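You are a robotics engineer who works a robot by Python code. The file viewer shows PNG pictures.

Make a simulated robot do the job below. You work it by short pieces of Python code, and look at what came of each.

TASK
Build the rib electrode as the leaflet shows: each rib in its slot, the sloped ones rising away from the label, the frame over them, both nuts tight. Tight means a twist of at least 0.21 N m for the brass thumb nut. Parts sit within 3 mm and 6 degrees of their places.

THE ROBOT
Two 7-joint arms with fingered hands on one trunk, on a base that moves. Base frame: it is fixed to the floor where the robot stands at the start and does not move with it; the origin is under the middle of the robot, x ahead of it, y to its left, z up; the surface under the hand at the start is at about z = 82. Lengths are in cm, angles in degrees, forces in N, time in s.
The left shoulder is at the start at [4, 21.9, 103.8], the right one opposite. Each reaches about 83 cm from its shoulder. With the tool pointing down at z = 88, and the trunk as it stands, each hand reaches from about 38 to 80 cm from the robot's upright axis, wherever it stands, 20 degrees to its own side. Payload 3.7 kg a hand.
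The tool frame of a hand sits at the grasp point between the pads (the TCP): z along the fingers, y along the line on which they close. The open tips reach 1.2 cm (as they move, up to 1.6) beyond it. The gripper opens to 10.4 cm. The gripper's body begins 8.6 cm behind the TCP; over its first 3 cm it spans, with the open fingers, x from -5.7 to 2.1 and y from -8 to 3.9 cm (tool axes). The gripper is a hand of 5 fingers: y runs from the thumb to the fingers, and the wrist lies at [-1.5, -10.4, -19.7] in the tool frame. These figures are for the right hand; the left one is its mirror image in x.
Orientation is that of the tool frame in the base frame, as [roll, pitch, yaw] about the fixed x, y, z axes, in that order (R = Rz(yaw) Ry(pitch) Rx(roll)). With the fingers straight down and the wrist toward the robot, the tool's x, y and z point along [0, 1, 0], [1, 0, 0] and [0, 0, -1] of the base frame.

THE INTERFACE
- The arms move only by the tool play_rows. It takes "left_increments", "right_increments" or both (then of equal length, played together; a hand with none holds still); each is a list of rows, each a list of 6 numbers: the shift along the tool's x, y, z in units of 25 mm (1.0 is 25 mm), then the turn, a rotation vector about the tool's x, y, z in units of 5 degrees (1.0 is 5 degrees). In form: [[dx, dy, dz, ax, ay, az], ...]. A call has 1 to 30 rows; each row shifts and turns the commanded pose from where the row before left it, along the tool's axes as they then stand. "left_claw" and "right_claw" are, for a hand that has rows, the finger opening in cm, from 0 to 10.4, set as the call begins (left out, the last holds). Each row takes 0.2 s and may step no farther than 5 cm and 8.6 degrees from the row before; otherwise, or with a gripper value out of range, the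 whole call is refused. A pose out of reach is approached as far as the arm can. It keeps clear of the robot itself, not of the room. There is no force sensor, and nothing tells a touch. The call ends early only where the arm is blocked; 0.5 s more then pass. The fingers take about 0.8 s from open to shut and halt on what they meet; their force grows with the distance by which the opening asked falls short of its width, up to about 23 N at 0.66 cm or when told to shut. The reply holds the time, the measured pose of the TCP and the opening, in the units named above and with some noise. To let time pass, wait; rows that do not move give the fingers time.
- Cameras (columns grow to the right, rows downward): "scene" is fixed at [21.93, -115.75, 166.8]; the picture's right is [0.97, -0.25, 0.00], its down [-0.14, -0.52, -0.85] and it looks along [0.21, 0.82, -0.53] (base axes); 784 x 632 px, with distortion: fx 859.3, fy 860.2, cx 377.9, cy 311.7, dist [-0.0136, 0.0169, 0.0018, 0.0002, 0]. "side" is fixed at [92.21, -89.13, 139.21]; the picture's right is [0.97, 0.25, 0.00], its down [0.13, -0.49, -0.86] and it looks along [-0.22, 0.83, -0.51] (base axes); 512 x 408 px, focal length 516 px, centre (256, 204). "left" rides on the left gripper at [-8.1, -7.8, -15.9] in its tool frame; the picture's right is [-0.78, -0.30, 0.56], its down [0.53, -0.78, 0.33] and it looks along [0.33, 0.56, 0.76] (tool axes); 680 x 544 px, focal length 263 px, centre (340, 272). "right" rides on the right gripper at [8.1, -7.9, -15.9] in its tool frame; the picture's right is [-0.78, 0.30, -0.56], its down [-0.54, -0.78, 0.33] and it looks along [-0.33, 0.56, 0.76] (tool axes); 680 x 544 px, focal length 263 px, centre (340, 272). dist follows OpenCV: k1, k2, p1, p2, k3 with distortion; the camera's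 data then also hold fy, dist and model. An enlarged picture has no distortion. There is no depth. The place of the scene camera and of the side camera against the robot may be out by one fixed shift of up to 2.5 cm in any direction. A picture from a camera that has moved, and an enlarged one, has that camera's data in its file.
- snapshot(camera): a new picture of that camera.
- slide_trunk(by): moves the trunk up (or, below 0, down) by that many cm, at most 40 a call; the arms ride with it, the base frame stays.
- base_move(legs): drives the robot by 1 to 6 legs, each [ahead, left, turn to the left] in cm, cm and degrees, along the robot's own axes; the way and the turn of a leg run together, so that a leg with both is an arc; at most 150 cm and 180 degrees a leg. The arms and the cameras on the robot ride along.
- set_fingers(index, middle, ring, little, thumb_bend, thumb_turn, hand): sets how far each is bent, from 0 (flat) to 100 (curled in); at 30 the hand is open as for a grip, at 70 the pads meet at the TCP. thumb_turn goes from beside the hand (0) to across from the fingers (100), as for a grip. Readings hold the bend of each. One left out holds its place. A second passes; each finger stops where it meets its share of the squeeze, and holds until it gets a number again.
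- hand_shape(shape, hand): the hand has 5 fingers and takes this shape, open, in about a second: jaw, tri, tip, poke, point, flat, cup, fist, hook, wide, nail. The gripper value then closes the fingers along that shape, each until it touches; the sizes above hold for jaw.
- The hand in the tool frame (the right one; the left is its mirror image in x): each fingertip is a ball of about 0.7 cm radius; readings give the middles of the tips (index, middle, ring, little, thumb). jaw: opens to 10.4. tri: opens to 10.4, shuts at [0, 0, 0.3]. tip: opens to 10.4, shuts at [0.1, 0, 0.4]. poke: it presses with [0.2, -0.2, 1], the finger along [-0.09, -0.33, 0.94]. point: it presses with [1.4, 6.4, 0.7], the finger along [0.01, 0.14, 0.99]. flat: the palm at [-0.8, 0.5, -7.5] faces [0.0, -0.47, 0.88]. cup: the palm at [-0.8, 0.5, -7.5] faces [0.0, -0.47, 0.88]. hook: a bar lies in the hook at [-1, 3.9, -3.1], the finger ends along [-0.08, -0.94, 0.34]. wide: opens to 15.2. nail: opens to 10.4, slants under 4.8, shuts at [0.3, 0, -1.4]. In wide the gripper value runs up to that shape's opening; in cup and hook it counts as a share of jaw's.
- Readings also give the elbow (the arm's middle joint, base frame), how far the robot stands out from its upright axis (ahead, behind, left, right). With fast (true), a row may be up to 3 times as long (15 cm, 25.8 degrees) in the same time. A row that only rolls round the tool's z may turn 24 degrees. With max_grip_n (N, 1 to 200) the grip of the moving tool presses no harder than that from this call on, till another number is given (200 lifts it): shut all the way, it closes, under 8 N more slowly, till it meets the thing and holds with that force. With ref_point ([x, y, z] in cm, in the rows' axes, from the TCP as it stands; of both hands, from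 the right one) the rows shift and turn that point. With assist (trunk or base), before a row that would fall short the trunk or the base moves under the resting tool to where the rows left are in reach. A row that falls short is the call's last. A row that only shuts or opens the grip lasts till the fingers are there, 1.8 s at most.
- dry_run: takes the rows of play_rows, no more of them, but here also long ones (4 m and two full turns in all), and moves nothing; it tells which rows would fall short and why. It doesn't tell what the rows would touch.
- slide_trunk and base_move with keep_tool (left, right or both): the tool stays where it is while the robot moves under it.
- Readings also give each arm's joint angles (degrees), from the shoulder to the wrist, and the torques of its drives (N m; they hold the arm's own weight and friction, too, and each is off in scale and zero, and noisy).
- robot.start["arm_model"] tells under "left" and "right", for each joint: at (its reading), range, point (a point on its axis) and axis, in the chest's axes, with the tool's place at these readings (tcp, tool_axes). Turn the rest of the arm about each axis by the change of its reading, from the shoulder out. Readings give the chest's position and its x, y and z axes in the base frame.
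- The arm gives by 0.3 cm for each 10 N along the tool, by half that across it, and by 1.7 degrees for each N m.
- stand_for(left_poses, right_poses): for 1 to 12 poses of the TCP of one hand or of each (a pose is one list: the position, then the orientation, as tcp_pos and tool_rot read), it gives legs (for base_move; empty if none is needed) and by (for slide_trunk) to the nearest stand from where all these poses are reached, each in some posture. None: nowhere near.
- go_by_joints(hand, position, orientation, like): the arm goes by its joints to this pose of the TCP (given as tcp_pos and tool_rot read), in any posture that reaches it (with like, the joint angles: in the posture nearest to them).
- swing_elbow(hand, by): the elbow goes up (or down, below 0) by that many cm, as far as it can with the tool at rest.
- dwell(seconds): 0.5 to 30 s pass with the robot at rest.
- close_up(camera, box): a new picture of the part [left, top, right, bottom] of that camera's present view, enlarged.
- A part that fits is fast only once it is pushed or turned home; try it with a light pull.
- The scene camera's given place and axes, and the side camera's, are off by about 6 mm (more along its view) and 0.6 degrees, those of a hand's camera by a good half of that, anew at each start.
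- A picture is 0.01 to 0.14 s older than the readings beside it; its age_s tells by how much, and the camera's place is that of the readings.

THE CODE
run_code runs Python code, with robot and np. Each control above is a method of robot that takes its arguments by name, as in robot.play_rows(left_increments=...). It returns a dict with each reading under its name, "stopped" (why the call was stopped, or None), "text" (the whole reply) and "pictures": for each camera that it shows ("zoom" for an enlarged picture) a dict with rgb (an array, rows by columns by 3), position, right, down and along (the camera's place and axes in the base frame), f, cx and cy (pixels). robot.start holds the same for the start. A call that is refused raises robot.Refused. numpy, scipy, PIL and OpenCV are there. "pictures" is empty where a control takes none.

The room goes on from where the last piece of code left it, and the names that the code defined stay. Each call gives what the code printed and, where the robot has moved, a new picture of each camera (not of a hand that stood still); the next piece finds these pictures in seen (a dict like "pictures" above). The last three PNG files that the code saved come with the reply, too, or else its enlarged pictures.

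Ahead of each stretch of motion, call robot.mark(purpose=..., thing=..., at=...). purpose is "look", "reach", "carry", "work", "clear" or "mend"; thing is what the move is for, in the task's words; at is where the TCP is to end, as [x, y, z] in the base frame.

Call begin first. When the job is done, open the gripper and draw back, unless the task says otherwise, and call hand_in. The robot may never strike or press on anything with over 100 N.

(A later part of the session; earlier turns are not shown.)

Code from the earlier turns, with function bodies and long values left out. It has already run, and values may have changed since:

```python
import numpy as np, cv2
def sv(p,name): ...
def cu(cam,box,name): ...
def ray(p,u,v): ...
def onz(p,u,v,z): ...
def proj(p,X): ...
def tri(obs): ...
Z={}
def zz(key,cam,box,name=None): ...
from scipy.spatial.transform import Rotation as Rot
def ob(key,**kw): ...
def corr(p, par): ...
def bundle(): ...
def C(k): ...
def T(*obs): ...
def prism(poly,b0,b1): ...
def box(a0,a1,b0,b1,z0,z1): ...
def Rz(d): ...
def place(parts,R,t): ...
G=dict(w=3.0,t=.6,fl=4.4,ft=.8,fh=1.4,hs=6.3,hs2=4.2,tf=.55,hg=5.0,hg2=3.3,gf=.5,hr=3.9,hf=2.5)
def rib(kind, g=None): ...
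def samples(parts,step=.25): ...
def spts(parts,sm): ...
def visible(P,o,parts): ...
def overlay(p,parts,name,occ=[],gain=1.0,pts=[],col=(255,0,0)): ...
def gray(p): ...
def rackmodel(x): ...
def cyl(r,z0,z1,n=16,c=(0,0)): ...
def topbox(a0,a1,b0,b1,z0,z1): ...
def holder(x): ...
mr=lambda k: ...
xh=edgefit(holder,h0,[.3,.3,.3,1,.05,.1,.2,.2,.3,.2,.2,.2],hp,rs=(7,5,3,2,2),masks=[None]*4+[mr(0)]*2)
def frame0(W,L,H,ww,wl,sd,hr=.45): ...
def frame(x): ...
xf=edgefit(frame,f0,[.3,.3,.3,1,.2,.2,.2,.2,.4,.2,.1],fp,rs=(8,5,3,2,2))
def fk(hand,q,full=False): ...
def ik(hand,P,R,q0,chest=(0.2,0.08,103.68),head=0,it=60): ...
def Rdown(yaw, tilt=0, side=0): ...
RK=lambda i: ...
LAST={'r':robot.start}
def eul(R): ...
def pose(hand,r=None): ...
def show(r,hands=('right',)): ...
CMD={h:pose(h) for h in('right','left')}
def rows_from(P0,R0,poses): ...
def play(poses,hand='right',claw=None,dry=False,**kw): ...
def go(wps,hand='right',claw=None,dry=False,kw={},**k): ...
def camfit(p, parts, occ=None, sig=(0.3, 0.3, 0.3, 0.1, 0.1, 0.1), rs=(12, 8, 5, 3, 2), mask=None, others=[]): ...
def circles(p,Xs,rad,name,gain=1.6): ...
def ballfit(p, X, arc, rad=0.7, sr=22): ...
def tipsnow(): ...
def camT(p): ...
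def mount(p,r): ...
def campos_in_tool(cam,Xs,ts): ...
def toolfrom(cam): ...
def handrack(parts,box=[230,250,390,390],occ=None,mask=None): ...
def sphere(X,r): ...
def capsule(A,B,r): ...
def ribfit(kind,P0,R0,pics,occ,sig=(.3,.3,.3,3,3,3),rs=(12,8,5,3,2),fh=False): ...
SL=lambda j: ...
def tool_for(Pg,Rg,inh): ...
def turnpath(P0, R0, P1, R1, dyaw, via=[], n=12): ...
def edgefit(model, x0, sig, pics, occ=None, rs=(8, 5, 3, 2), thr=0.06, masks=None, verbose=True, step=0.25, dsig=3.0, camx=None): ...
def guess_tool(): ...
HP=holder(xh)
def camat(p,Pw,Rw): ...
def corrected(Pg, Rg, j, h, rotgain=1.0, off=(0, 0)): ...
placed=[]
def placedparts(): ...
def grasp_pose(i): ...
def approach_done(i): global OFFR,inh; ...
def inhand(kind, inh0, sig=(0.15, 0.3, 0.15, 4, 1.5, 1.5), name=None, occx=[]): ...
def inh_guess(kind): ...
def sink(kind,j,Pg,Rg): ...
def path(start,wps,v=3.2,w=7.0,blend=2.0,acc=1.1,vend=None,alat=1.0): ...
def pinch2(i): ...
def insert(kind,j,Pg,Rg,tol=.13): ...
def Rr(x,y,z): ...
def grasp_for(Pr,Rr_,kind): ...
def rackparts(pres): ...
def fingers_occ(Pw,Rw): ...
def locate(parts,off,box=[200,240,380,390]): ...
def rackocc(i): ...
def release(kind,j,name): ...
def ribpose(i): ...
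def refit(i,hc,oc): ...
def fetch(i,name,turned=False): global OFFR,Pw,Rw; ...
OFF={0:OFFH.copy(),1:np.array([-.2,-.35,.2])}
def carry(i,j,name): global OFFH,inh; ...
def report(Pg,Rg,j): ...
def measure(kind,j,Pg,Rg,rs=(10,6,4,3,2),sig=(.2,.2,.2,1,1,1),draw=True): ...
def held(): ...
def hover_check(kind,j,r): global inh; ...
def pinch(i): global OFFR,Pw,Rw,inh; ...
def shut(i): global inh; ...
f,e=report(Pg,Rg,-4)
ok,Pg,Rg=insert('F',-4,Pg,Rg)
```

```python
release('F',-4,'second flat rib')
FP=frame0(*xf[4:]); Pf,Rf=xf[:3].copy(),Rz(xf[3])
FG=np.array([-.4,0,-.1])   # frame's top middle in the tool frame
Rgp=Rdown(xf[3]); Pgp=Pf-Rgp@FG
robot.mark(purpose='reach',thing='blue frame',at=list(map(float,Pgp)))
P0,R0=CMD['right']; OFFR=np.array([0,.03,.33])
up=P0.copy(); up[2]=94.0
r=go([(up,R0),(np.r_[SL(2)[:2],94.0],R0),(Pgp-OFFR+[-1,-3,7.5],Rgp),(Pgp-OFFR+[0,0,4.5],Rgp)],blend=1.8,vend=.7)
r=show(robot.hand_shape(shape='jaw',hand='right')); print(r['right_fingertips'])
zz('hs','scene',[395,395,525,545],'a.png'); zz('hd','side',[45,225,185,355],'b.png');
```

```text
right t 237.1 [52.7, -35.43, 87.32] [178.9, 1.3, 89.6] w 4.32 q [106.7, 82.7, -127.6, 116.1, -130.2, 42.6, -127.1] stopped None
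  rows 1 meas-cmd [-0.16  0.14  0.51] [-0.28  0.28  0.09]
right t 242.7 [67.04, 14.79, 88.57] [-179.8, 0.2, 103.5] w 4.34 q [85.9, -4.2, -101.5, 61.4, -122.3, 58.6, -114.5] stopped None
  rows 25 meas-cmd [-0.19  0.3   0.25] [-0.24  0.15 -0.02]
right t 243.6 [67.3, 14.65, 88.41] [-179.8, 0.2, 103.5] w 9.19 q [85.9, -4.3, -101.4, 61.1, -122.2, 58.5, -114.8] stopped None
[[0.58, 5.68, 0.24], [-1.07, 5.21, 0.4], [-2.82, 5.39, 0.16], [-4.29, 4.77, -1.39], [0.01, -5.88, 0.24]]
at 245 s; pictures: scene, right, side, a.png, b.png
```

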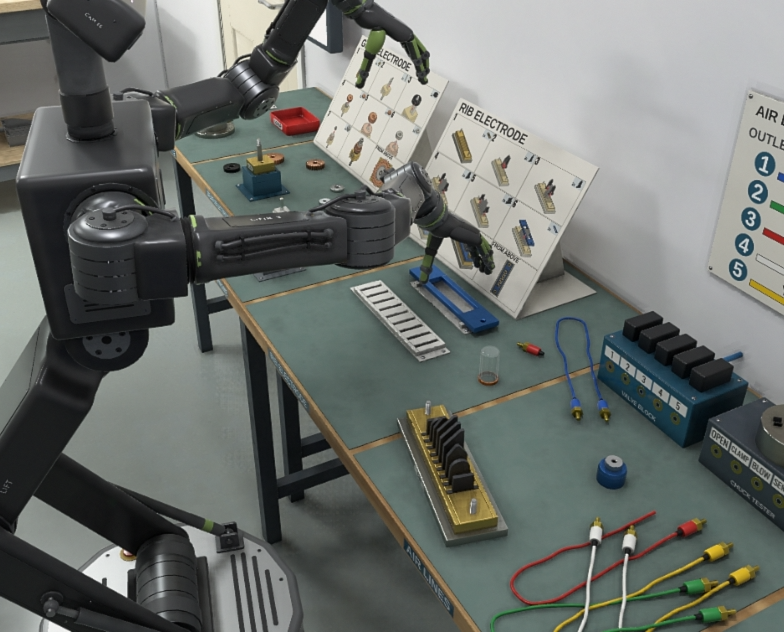

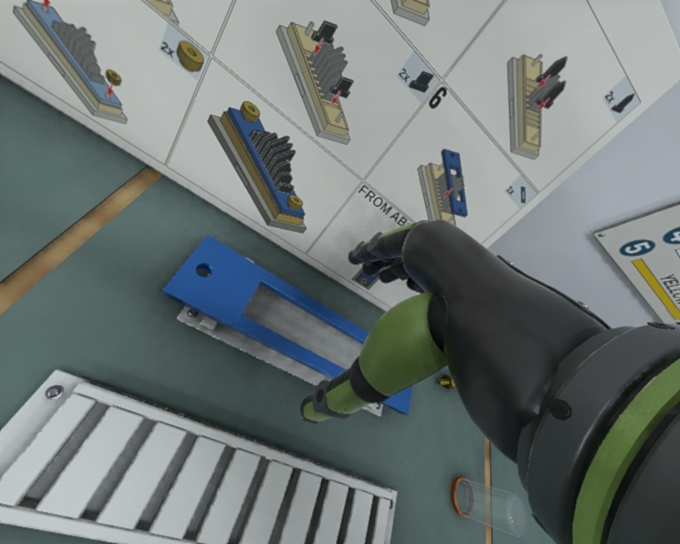

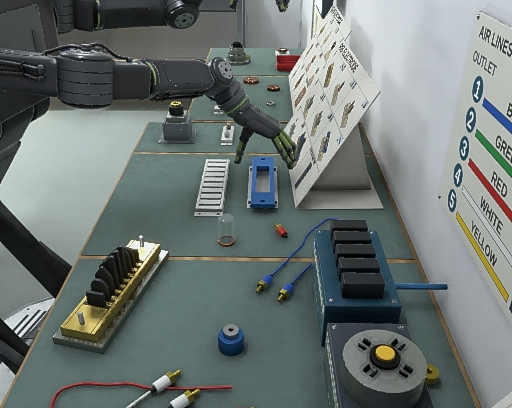

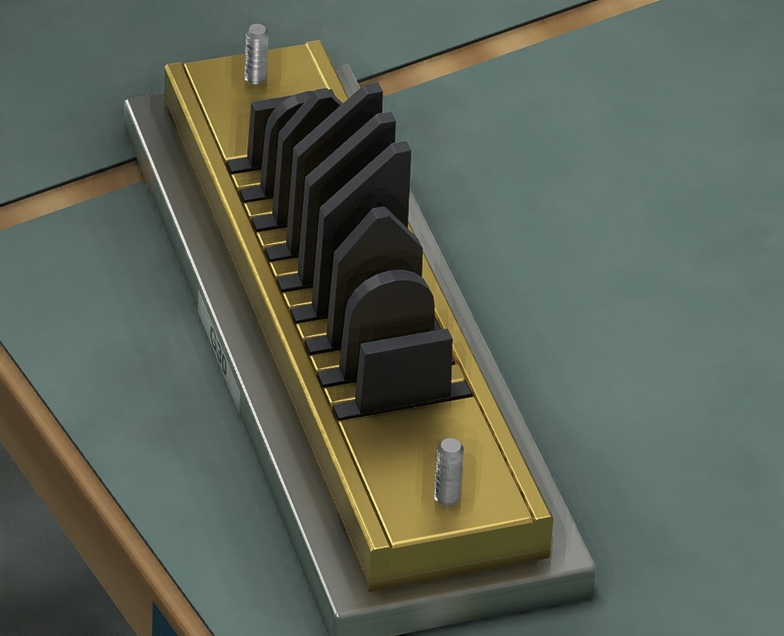

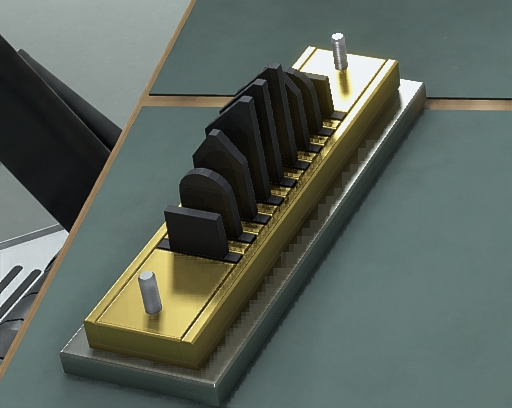

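```python
def fingers_occ(Pw,Rw):
    tp=tipsnow(); W=lambda v:Pw+Rw@np.array(v,float); o=[]
    o.append(capsule(W(tp[4]),W(tp[4]*[1,.7,1]+[0,-1.8,-2.6]),.9)); o.append(capsule(W(tp[4]*[1,.7,1]+[0,-1.8,-2.6]),W([0,-4,-6]),1.05)); o.append(capsule(W([0,-4,-6]),W([0,-3.5,-10]),1.6))
    for i,k in((0,[1.1,1.8,-8]),(1,[-.8,2,-8]),(2,[-2.6,1.6,-8]),(3,[-4.3,.9,-8.5])):
        if tp[i][2]<-3.5: m=np.array([k[0],3.3,-3.2])
        else: m=np.array([(tp[i][0]+k[0])/2,2.7+.3*tp[i][1],tp[i][2]/2-4.6])
        o.append(capsule(W(tp[i]),W(m),.9)); o.append(capsule(W(m),W(k),.9))
    o.append((np.array([W([x,y,z]) for x in(-5.5,2.2) for y,z in((2,-7),(-5,-11.5),(-3,-15),(3,-9.5))]),[]))
    return o
zz('hs','scene',[405,400,505,505],'t.png'); zz('hd','side',[75,235,155,315],'t.png')
js=sorted(j for k,j in placed); kd={j:k for k,j in placed}
def ribsmodel(x):
    o=[]; g=dict(G); g['fh']=.06
    for n,j in enumerate(js): o+=place(rib(kd[j],g),Rz(xh[3])@Rot.from_rotvec(np.radians([x[4*n+2],x[4*n+3],0])).as_matrix(),SL(j)+[x[4*n],0,x[4*n+1]])
    return o
xs=edgefit(ribsmodel,np.zeros(36),np.tile([.08,.08,1.5,.8],9),[C('hs'),C('hd')],rs=(6,4,3,2),step=.15); print(xs.reshape(9,4))
RP=ribsmodel(xs); overlay(C('hs'),RP,'a.png',gain=1.6)
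hc,Pw,Rw,oc=locate(place(FP,Rf,Pf),OFFR,[150,220,420,436]); OFFR=Pw-CMD['right'][0]
overlay(hc,place(FP,Rf,Pf),'b.png',occ=oc)
```

```text
edgefit n [1171, 1300] med 0.6
[[ 0.    0.01 -0.12  0.16]
 [-0.05  0.03  0.38  0.28]
 [ 0.    0.04 -0.11  0.08]
 [-0.01  0.01 -0.04 -0.42]
 [-0.04  0.03  0.24 -0.23]
 [ 0.01  0.02  0.29 -0.21]
 [-0.02  0.03  0.05  0.19]
 [-0.01  0.03  0.87  0.27]
 [-0.03  0.02  0.23 -0.22]]
edgefit n [399, 407] med 0.28
 camfit [ 0.19  0.24 -0.06  0.03  0.07 -0.17]
 offset [0.15 0.24 0.26] [-179.74    0.16  103.33]
at 249 s; pictures: a.png, t.png, b.png
```

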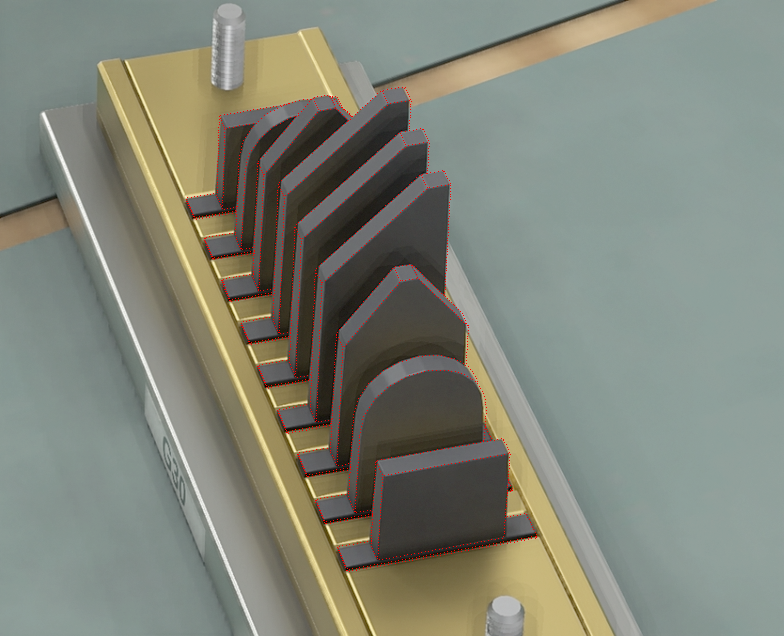

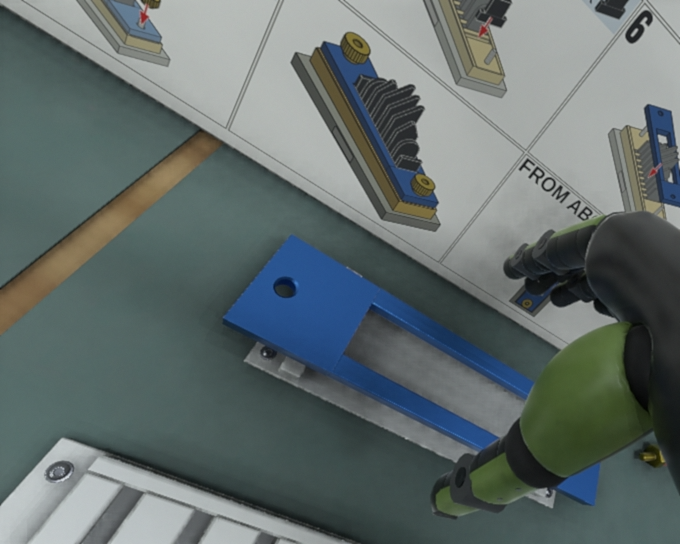

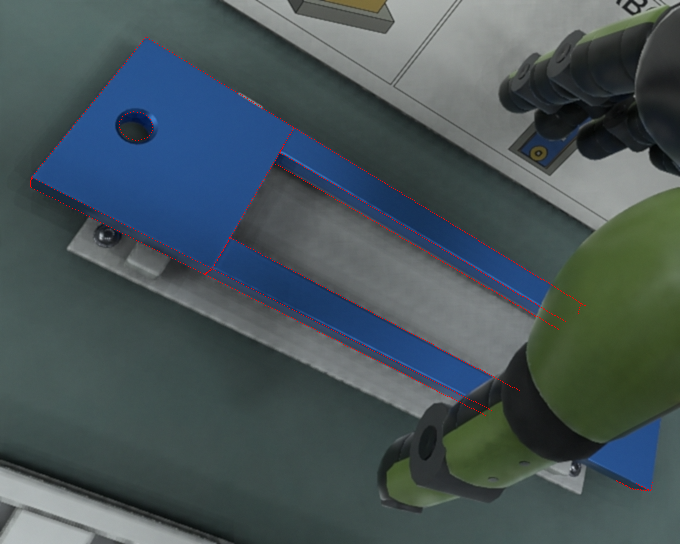

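```python
FG=np.array([-.45,0,-.25]); Rc_=Rz(.15)@CMD['right'][1]
Pn=Pf-Rw@FG-OFFR
r=go([(Pn,Rc_)],claw=6.8,kw=dict(max_grip_n=16),v=1.6,acc=.5,vend=.35); print(r['right_fingertips'])
hc,Pw,Rw,oc=locate(place(FP,Rf,Pf),OFFR,[150,200,420,416]); OFFR=Pw-CMD['right'][0]
print('frame in tool',Rw.T@(Pf-Pw),np.degrees(Rot.from_matrix(Rw.T@Rf@Rdown(0)).as_rotvec()))
d=Rw.T@(Pf-Pw)-FG; assert abs(d[2])<.1 and abs(d[1])<.3
r=play([CMD['right']],claw=4.2); print(r['right_fingertips'])
zz('hd','side',[215,110,305,215],'a.png'); zz('hA','right',[200,200,440,400],'b.png');
```

```text
right t 253.5 [66.86, 14.32, 83.88] [-179.9, 0.2, 103.4] w 7.04 q [77.3, -4.0, -96.3, 59.1, -131.8, 58.6, -116.2] stopped None
  rows 6 meas-cmd [-0.21 -0.    0.14] [-0.22  0.05 -0.27]
[[0.55, 4.05, 0.31], [-1.1, 4.11, 0.41], [-2.68, 4.05, 0.04], [-4.3, 4.34, -1.26], [0.02, -4.19, 0.33]]
edgefit n [325, 359] med 0.4
 camfit [-0.04 -0.22 -0.03  0.05  0.21 -0.13]
 offset [0.04 0.02 0.19] [-179.71    0.1   103.27]
frame in tool [-0.25  0.16 -0.32] [-0.29  0.1  -0.25]
right t 254.8 [66.84, 14.34, 83.85] [-179.9, 0.2, 103.5] w 4.47 q [77.3, -4.0, -96.3, 59.1, -131.8, 58.5, -116.2] stopped None
  rows 1 meas-cmd [-0.23  0.02  0.11] [-0.22  0.05 -0.17]
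[[0.6, 2.87, 0.32], [-1.14, 2.97, 0.28], [-2.82, 3.09, 0.0], [-4.26, 2.6, -1.26], [-0.08, -3.18, 0.39]]
at 255 s; pictures: scene, right, side, t.png, a.png, b.png
```

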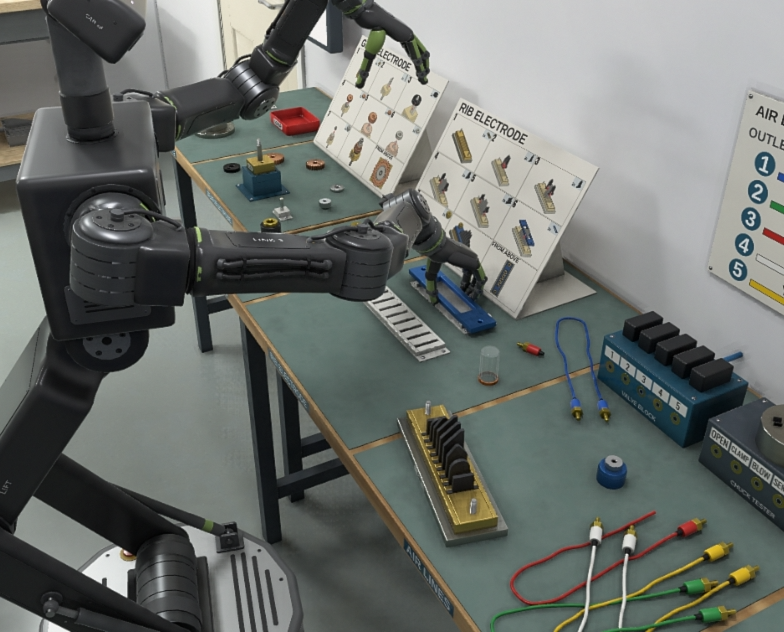

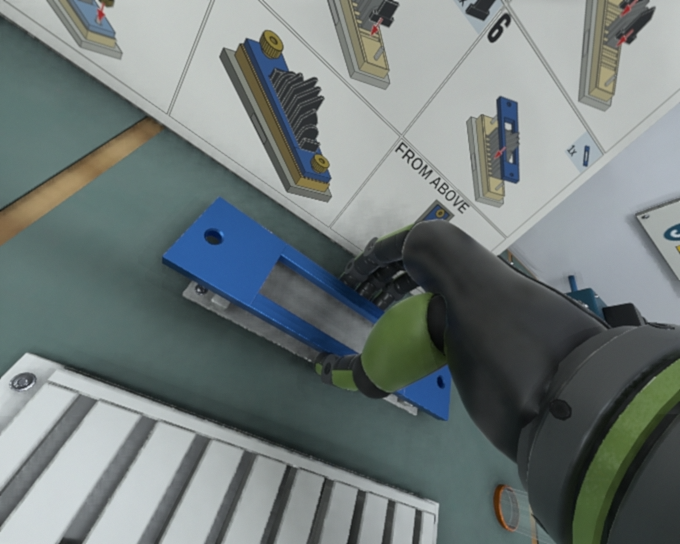

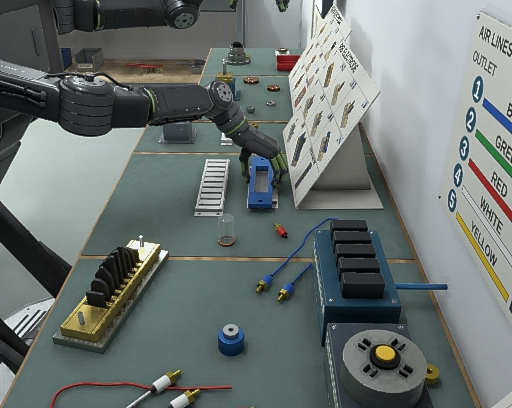

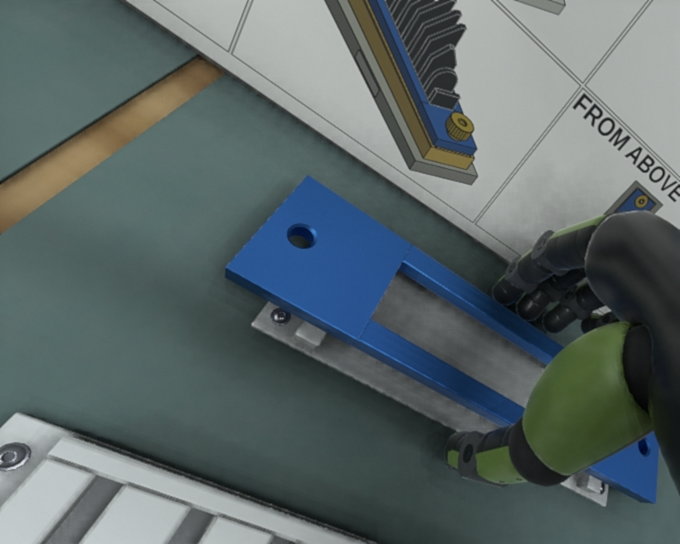

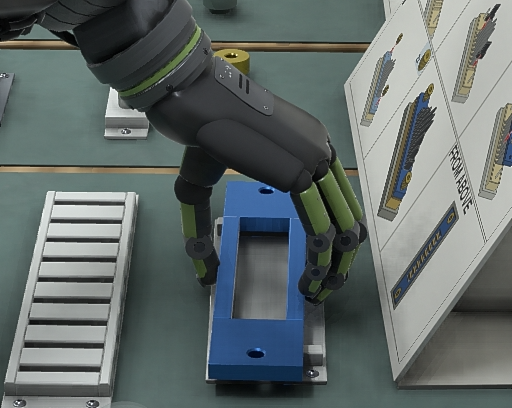

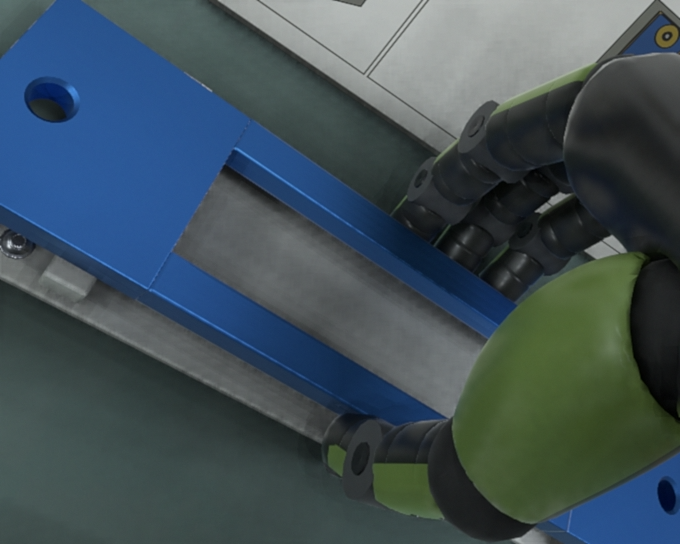

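```python
robot.mark(purpose='carry',thing='blue frame',at=[52.6,-29.2,86.0])
P0,R0=CMD['right']
r=go([(P0+[0,0,2.5],R0)],v=1.2,acc=.35,vend=.7); print(r['right_fingertips'])
def partfit(parts,P0,R0,pics,occ,sig=(.3,.3,.3,2,2,2),rs=(16,12,8,5,3,2),step=.25):
    x=edgefit(lambda x:place(parts,Rot.from_rotvec(np.radians(x[3:6])).as_matrix()@R0,P0+x[:3]),np.zeros(6),sig,pics,occ=occ,rs=rs,step=step)
    return P0+x[:3],Rot.from_rotvec(np.radians(x[3:6])).as_matrix()@R0
def frame_inhand(ih,rs=(24,18,12,8,5,3,2)):
    zz('hI','right',[150,185,460,433],'t.png'); hc=camat(Z['hI'],np.zeros(3),np.eye(3)); oc=fingers_occ(np.zeros(3),np.eye(3))
    P,R=partfit(FP,*ih,[hc],oc,rs=rs); print(' frame in hand',P,np.degrees(Rot.from_matrix(R@Rdown(0)).as_rotvec()))
    overlay(hc,place(FP,R,P),'a.png',occ=oc,gain=1.3); return P,R
fih=frame_inhand((np.array([-.25,-.1,-.32]),Rot.from_euler('z',2.5,degrees=True).as_matrix()@Rdown(0).T))
zz('hd','side',[215,110,305,215],'b.png');
```

```text
right t 256.1 [66.94, 14.37, 86.47] [-179.9, 0.2, 103.4] w 4.47 q [79.8, -3.3, -95.1, 61.3, -129.9, 60.9, -116.6] stopped None
  rows 4 meas-cmd [-0.13  0.05  0.23] [-0.22  0.05 -0.27]
[[0.6, 2.87, 0.32], [-1.06, 2.92, 0.41], [-2.8, 2.87, 0.07], [-4.33, 2.4, -1.21], [0.08, -3.33, 0.28]]
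edgefit n [341] med 0.4
 frame in hand [-0.27 -0.23 -0.28] [-0.59 -0.04  1.05]
at 256 s; pictures: scene, right, side, t.png, a.png, b.png
```

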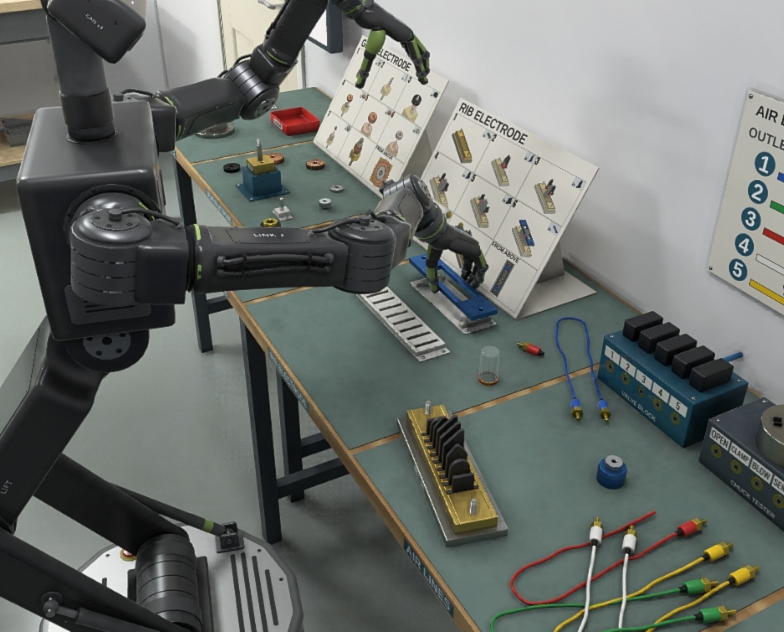

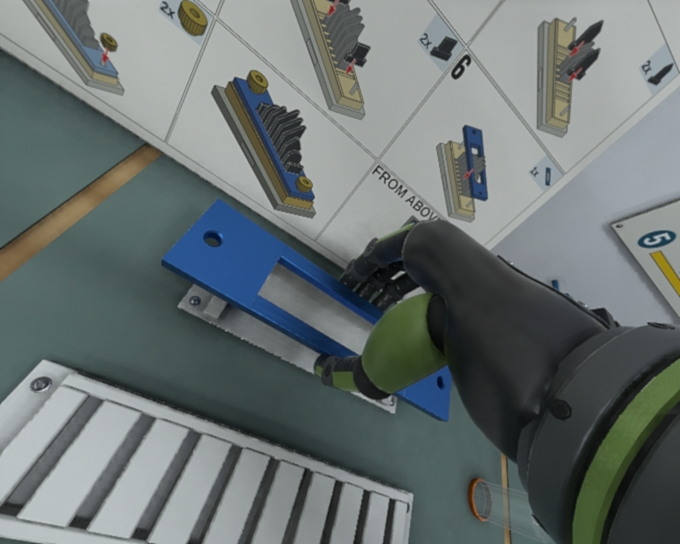

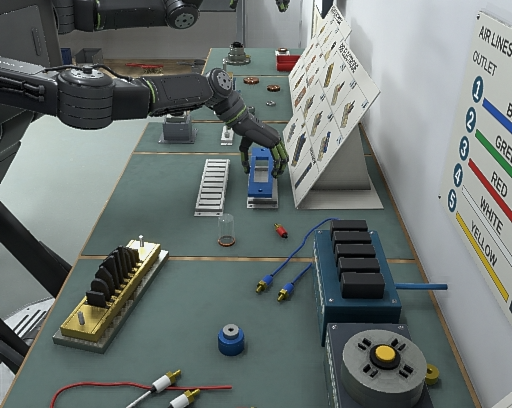

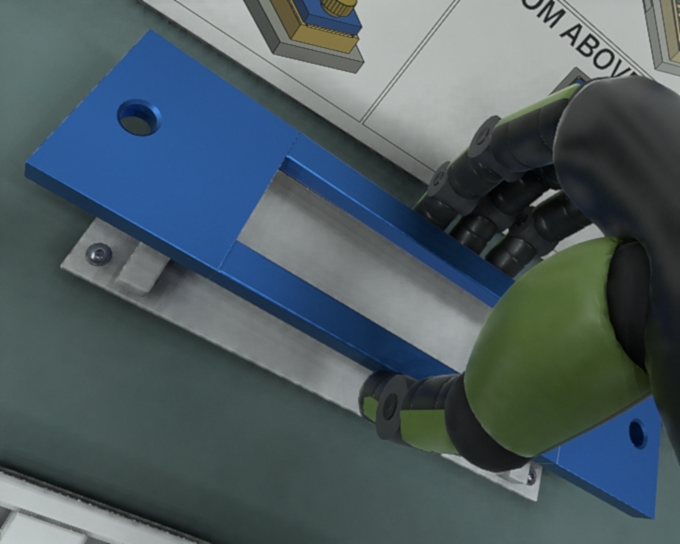

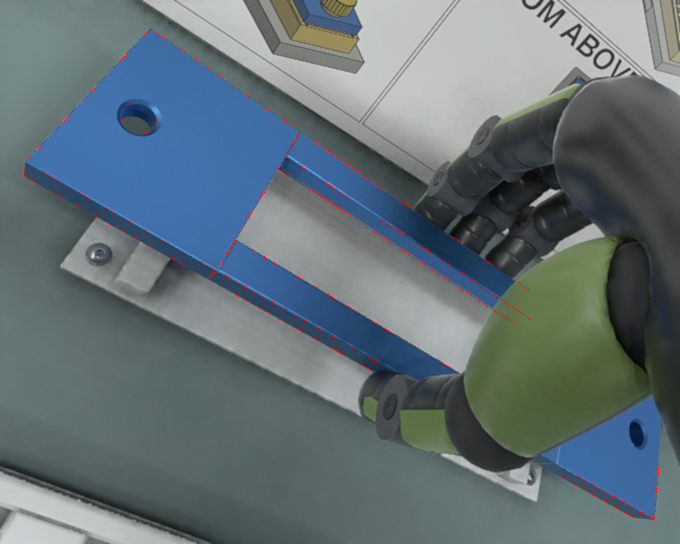

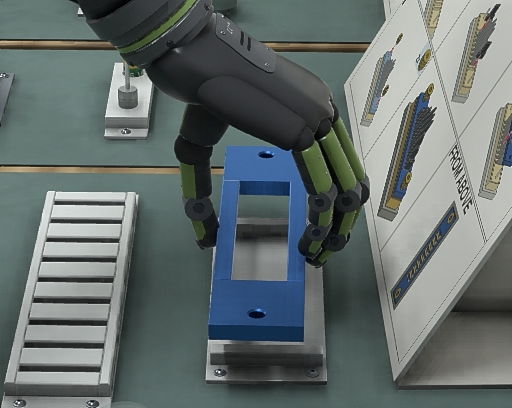

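```python
FH=xf[6]; OFFH=np.array([-.2,0,.38])
HC=xh[:3]+[-.015,0,0]
Pt,Rt=tool_for(HC+[.05,0,6.45+.7+FH],Rz(xh[3]),fih); Pt=Pt-OFFH; Rt=Rz(.1)@Rt
P0,R0=CMD['right']
r=go([(P0+[-2,-4,5.5],R0),(Pt+[1.5,15,1.2],Rt),(Pt+[0,0,1.0],Rt),(Pt,Rt)],v=2.8,acc=.7,blend=2,vend=.4,alat=.6); print(r['right_fingertips'])
def fmeasure(draw=True):
    global fih,OFFH
    fih=frame_inhand(fih,rs=(12,8,5,3,2))
    R=pose('right')[1]; Pv=CMD['right'][0]+OFFH; Pg,Rg=Pv+R@fih[0],R@fih[1]; oc=fingers_occ(Pv,R)
    c=proj(C('Sscene'),(Pg+HC)/2); zz('hs','scene',[int(c[0]-85),int(c[1]-90),int(c[0]+85),int(c[1]+90)],'t.png')
    c=proj(C('Sside'),(Pg+HC)/2); zz('hd','side',[max(0,int(c[0]-80)),int(c[1]-70),int(c[0]+80),int(c[1]+85)],'t.png')
    cam=camat(Z['hI'],Pv,R)
    fix,_=camfit(cam,HP+RP,occ=oc+place(FP,Rg,Pg),sig=(.3,.3,.3,.25,.25,.25),rs=(12,8,6,4,3,2)); hc=fix(cam); Pw,Rw=toolfrom(hc)
    def rep(Pg,Rg,s): 
        f=Rz(xh[3]).T@(Pg+Rg@[0,0,-FH]-HC); e=np.degrees(Rot.from_matrix(Rz(xh[3]).T@Rg).as_rotvec()); print(s,np.round(f,3).tolist(),e); return f,e
    Pg,Rg=Pw+Rw@fih[0],Rw@fih[1]; rep(Pg,Rg,' by hand camera'); oc=fingers_occ(Pw,Rw)
    P2,R2=partfit(FP,Pg,Rg,[C('hs'),C('hd')],oc+RP,sig=(.2,.2,.2,1,1,1),rs=(8,5,3,2)); rep(P2,R2,' by fixed cameras')
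    Pg,Rg=partfit(FP,P2,R2,[C('hs'),C('hd'),hc],oc+RP,sig=(.2,.2,.2,1,1,1),rs=(5,3,2)); f,e=rep(Pg,Rg,' all')
    OFFH=Pg-R@fih[0]-CMD['right'][0]
    for p,n in zip([C('hs'),C('hd'),hc],'abc'): overlay(p,place(FP,Rg,Pg),n+'.png',occ=oc+RP,gain=1.4)
    return Pg,Rg,f,e
Pg,Rg,f,e=fmeasure()
```

```text
right t 262.1 [52.85, -29.04, 93.04] [-179.2, 0.2, 90.7] w 4.46 q [83.0, 78.4, -90.8, 122.4, -123.7, 59.7, -127.3] stopped None
  rows 25 meas-cmd [-0.21  0.28  0.36] [-0.25  0.2  -0.16]
[[0.6, 2.87, 0.32], [-1.06, 2.92, 0.41], [-2.69, 2.92, -0.04], [-4.33, 2.4, -1.21], [0.08, -3.33, 0.28]]
edgefit n [340] med 0.33
 frame in hand [-0.27 -0.21 -0.24] [-0.11 -0.15  1.22]
edgefit n [890] med 0.66
 camfit [-0.01 -0.    0.13 -0.02 -0.07  0.21]
 by hand camera [0.096, 0.016, 7.253] [-0.39  0.62 -0.02]
edgefit n [418, 383] med 0.48
 by fixed cameras [0.084, -0.048, 7.283] [-0.1   1.06 -0.24]
edgefit n [394, 384, 319] med 0.56
 all [0.077, 0.002, 7.257] [-0.12  1.18 -0.07]
at 262 s; pictures: scene, right, side, a.png, b.png, c.png
```

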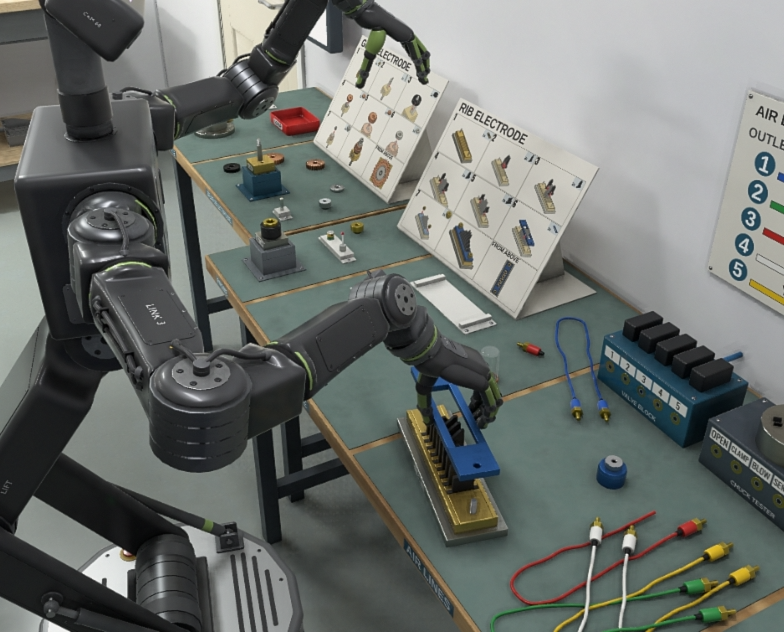

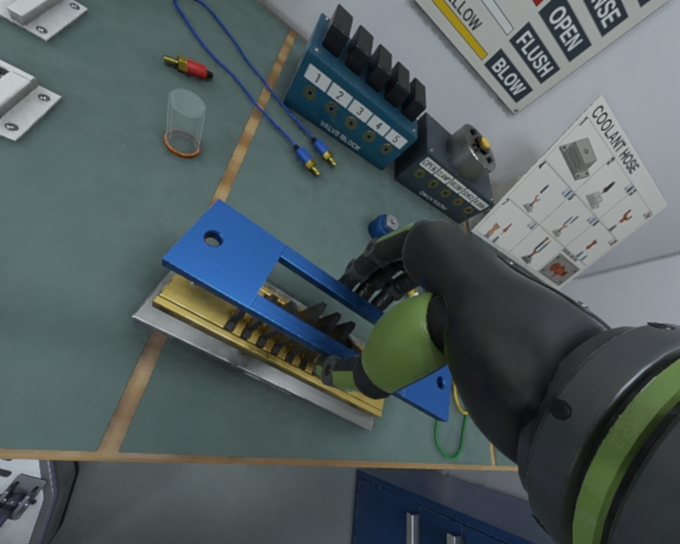

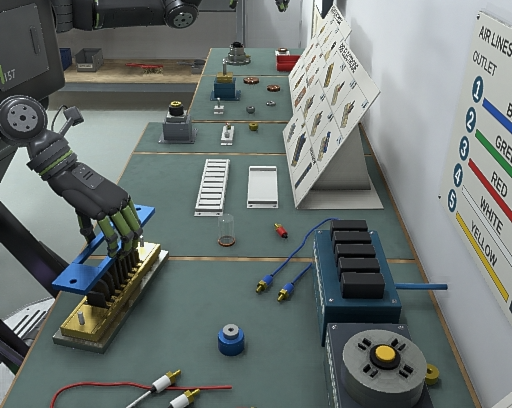

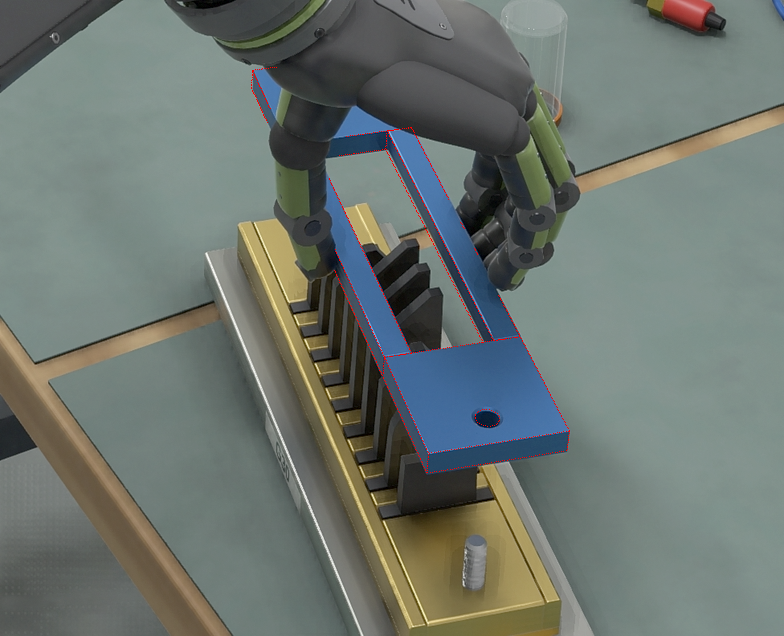

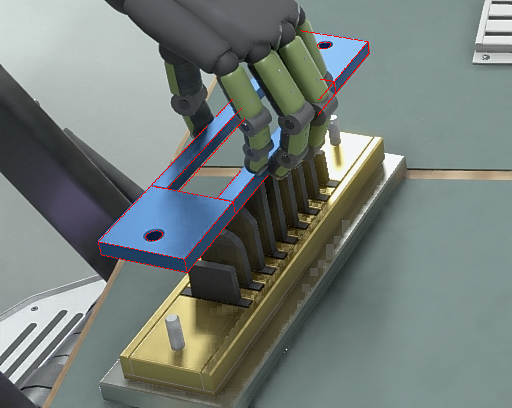

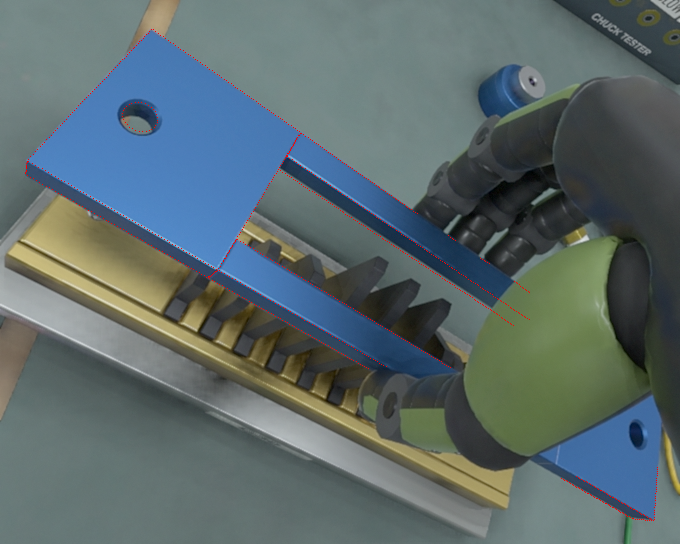

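```python
def fpose(Pg,Rg,h,off=(0,0),gain=1.):
    dR=Rot.from_rotvec(Rot.from_matrix(Rz(xh[3])@Rg.T).as_rotvec()*gain).as_matrix(); F=Pg+Rg@[0,0,-FH]; P0,R0=CMD['right']
    return HC+[off[0],off[1],h]+dR@(P0-F),dR@R0
go([fpose(Pg,Rg,6.5,(.08,0),.8),fpose(Pg,Rg,5.2,(.05,0),.8),fpose(Pg,Rg,4.4,(0,0),.8),fpose(Pg,Rg,2.85,(0,0),.8)],v=.55,w=1.2,acc=.15,blend=.3)
Pg,Rg,f,e=fmeasure(); print(LAST['r']['right_fingertips'])
```

```text
right t 264.4 [52.75, -29.25, 88.67] [-179.9, 0.0, 90.8] w 4.46 q [77.0, 77.8, -93.4, 121.2, -132.2, 53.6, -122.6] stopped None
  rows 10 meas-cmd [-0.23  0.07  0.39] [-0.13  0.45 -0.11]
edgefit n [315] med 0.37
 frame in hand [-0.27 -0.23 -0.26] [0.53 0.07 1.17]
edgefit n [576] med 0.56
 camfit [-0.11 -0.07 -0.01  0.   -0.17  0.12]
 by hand camera [-0.053, -0.058, 2.875] [0.06 0.46 0.05]
edgefit n [345, 355] med 0.45
 by fixed cameras [-0.06, -0.117, 2.888] [ 0.11  0.45 -0.26]
edgefit n [339, 349, 290] med 0.56
 all [-0.063, -0.07, 2.865] [ 0.11  0.54 -0.1 ]
[[0.6, 2.87, 0.32], [-1.06, 2.92, 0.41], [-2.69, 2.92, -0.04], [-4.33, 2.4, -1.21], [0.08, -3.33, 0.28]]
at 264 s; pictures: scene, right, side, a.png, b.png, c.png
```

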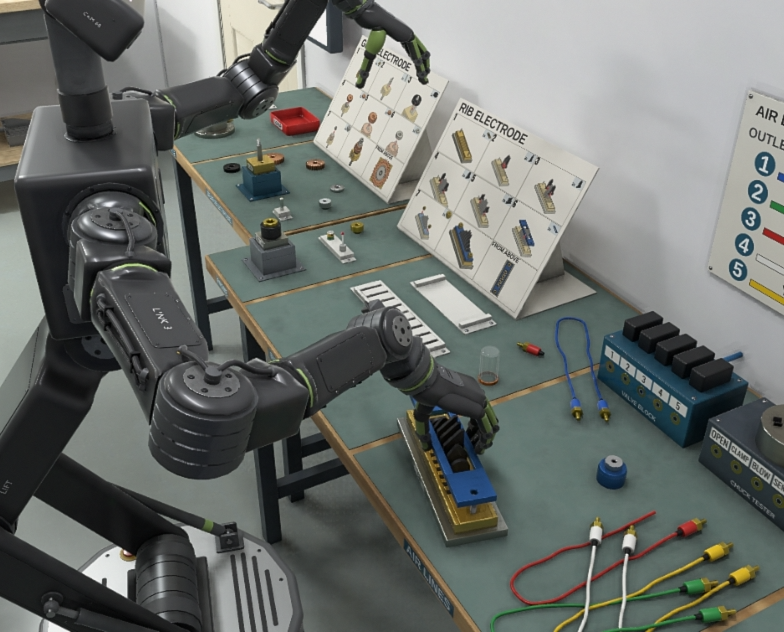

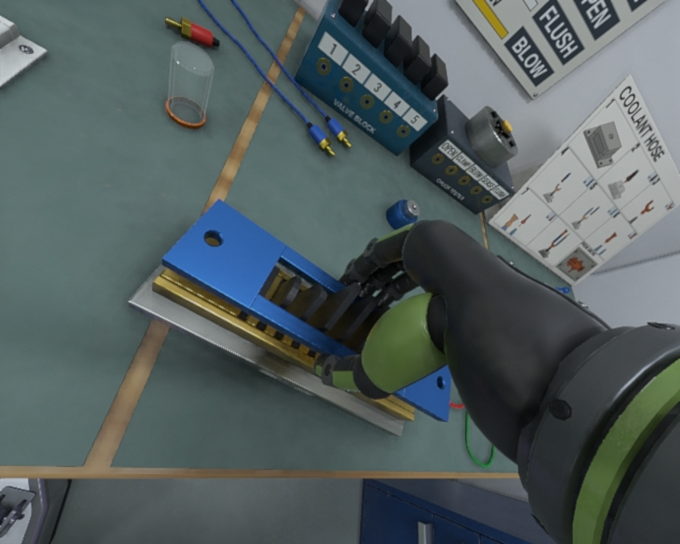

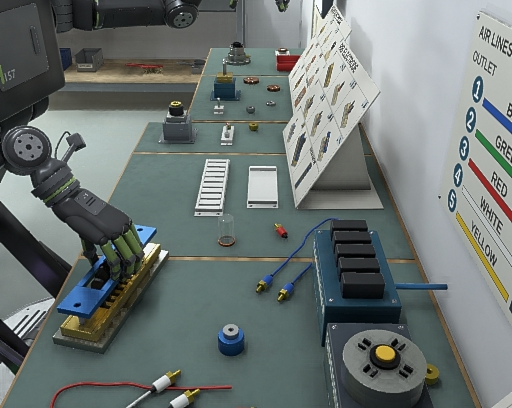

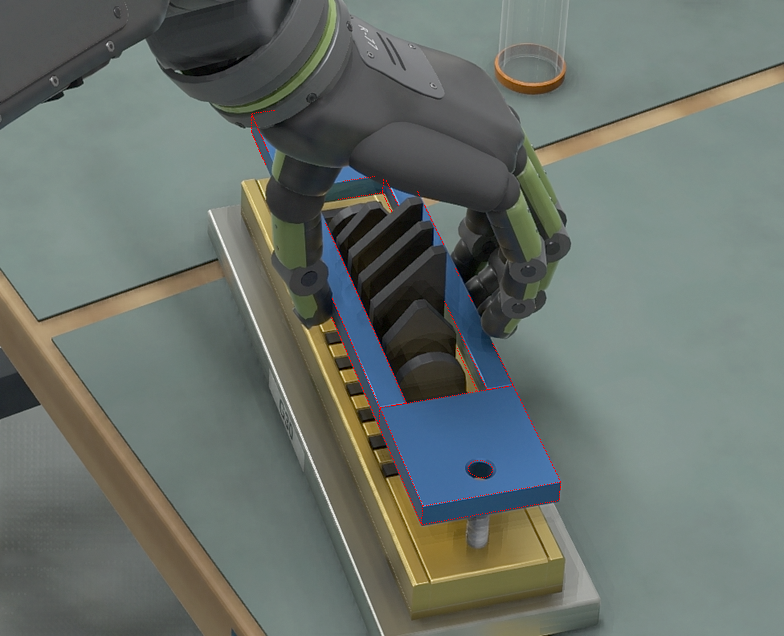

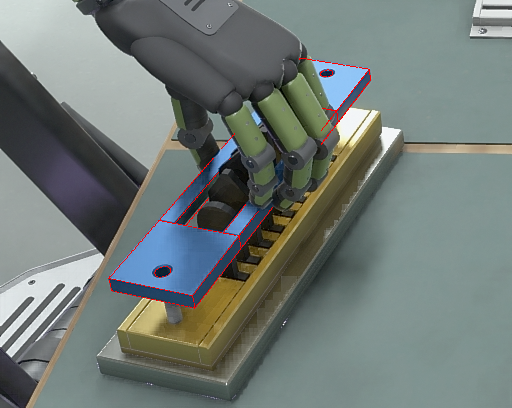

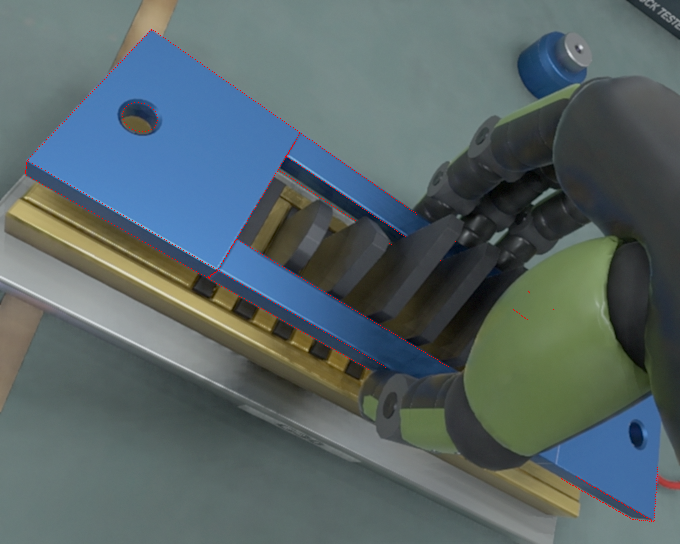

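```python
go([fpose(Pg,Rg,2.7,(.02,.01),.7),fpose(Pg,Rg,1.5,(.03,.01),.7)],v=.3,w=1.2,acc=.1,blend=.1)
Pg,Rg,f,e=fmeasure(); print(LAST['r']['right_fingertips'])
if abs(f[2]-1.5)<.12 and np.abs(e).max()<1.2:
    go([fpose(Pg,Rg,.3,(.02,0),.5)],v=.4,w=1.2,acc=.15)
    Pg,Rg,f,e=fmeasure(); print(LAST['r']['right_fingertips'])
```

```text
right t 265.7 [52.81, -29.15, 87.34] [179.7, 0.1, 90.8] w 4.47 q [75.0, 77.0, -94.1, 120.4, -135.4, 52.0, -120.6] stopped None
  rows 6 meas-cmd [-0.26  0.09  0.42] [-0.15  0.43 -0.19]
edgefit n [302] med 0.32
 frame in hand [-0.3  -0.24 -0.25] [0.39 1.33 0.94]
edgefit n [495] med 0.62
 camfit [ 0.05  0.02 -0.05  0.04 -0.2  -0.17]
 by hand camera [0.109, 0.013, 1.468] [ 1.27 -0.1  -0.02]
edgefit n [297, 318] med 0.4
 by fixed cameras [0.046, -0.002, 1.472] [ 1.39 -0.11 -0.02]
edgefit n [284, 319, 251] med 0.4
 all [0.068, 0.004, 1.485] [ 1.46 -0.1  -0.13]
[[0.6, 2.87, 0.32], [-1.06, 2.92, 0.41], [-2.69, 2.92, -0.04], [-4.33, 2.4, -1.21], [0.08, -3.33, 0.28]]
at 266 s; pictures: scene, right, side, a.png, b.png, c.png
```

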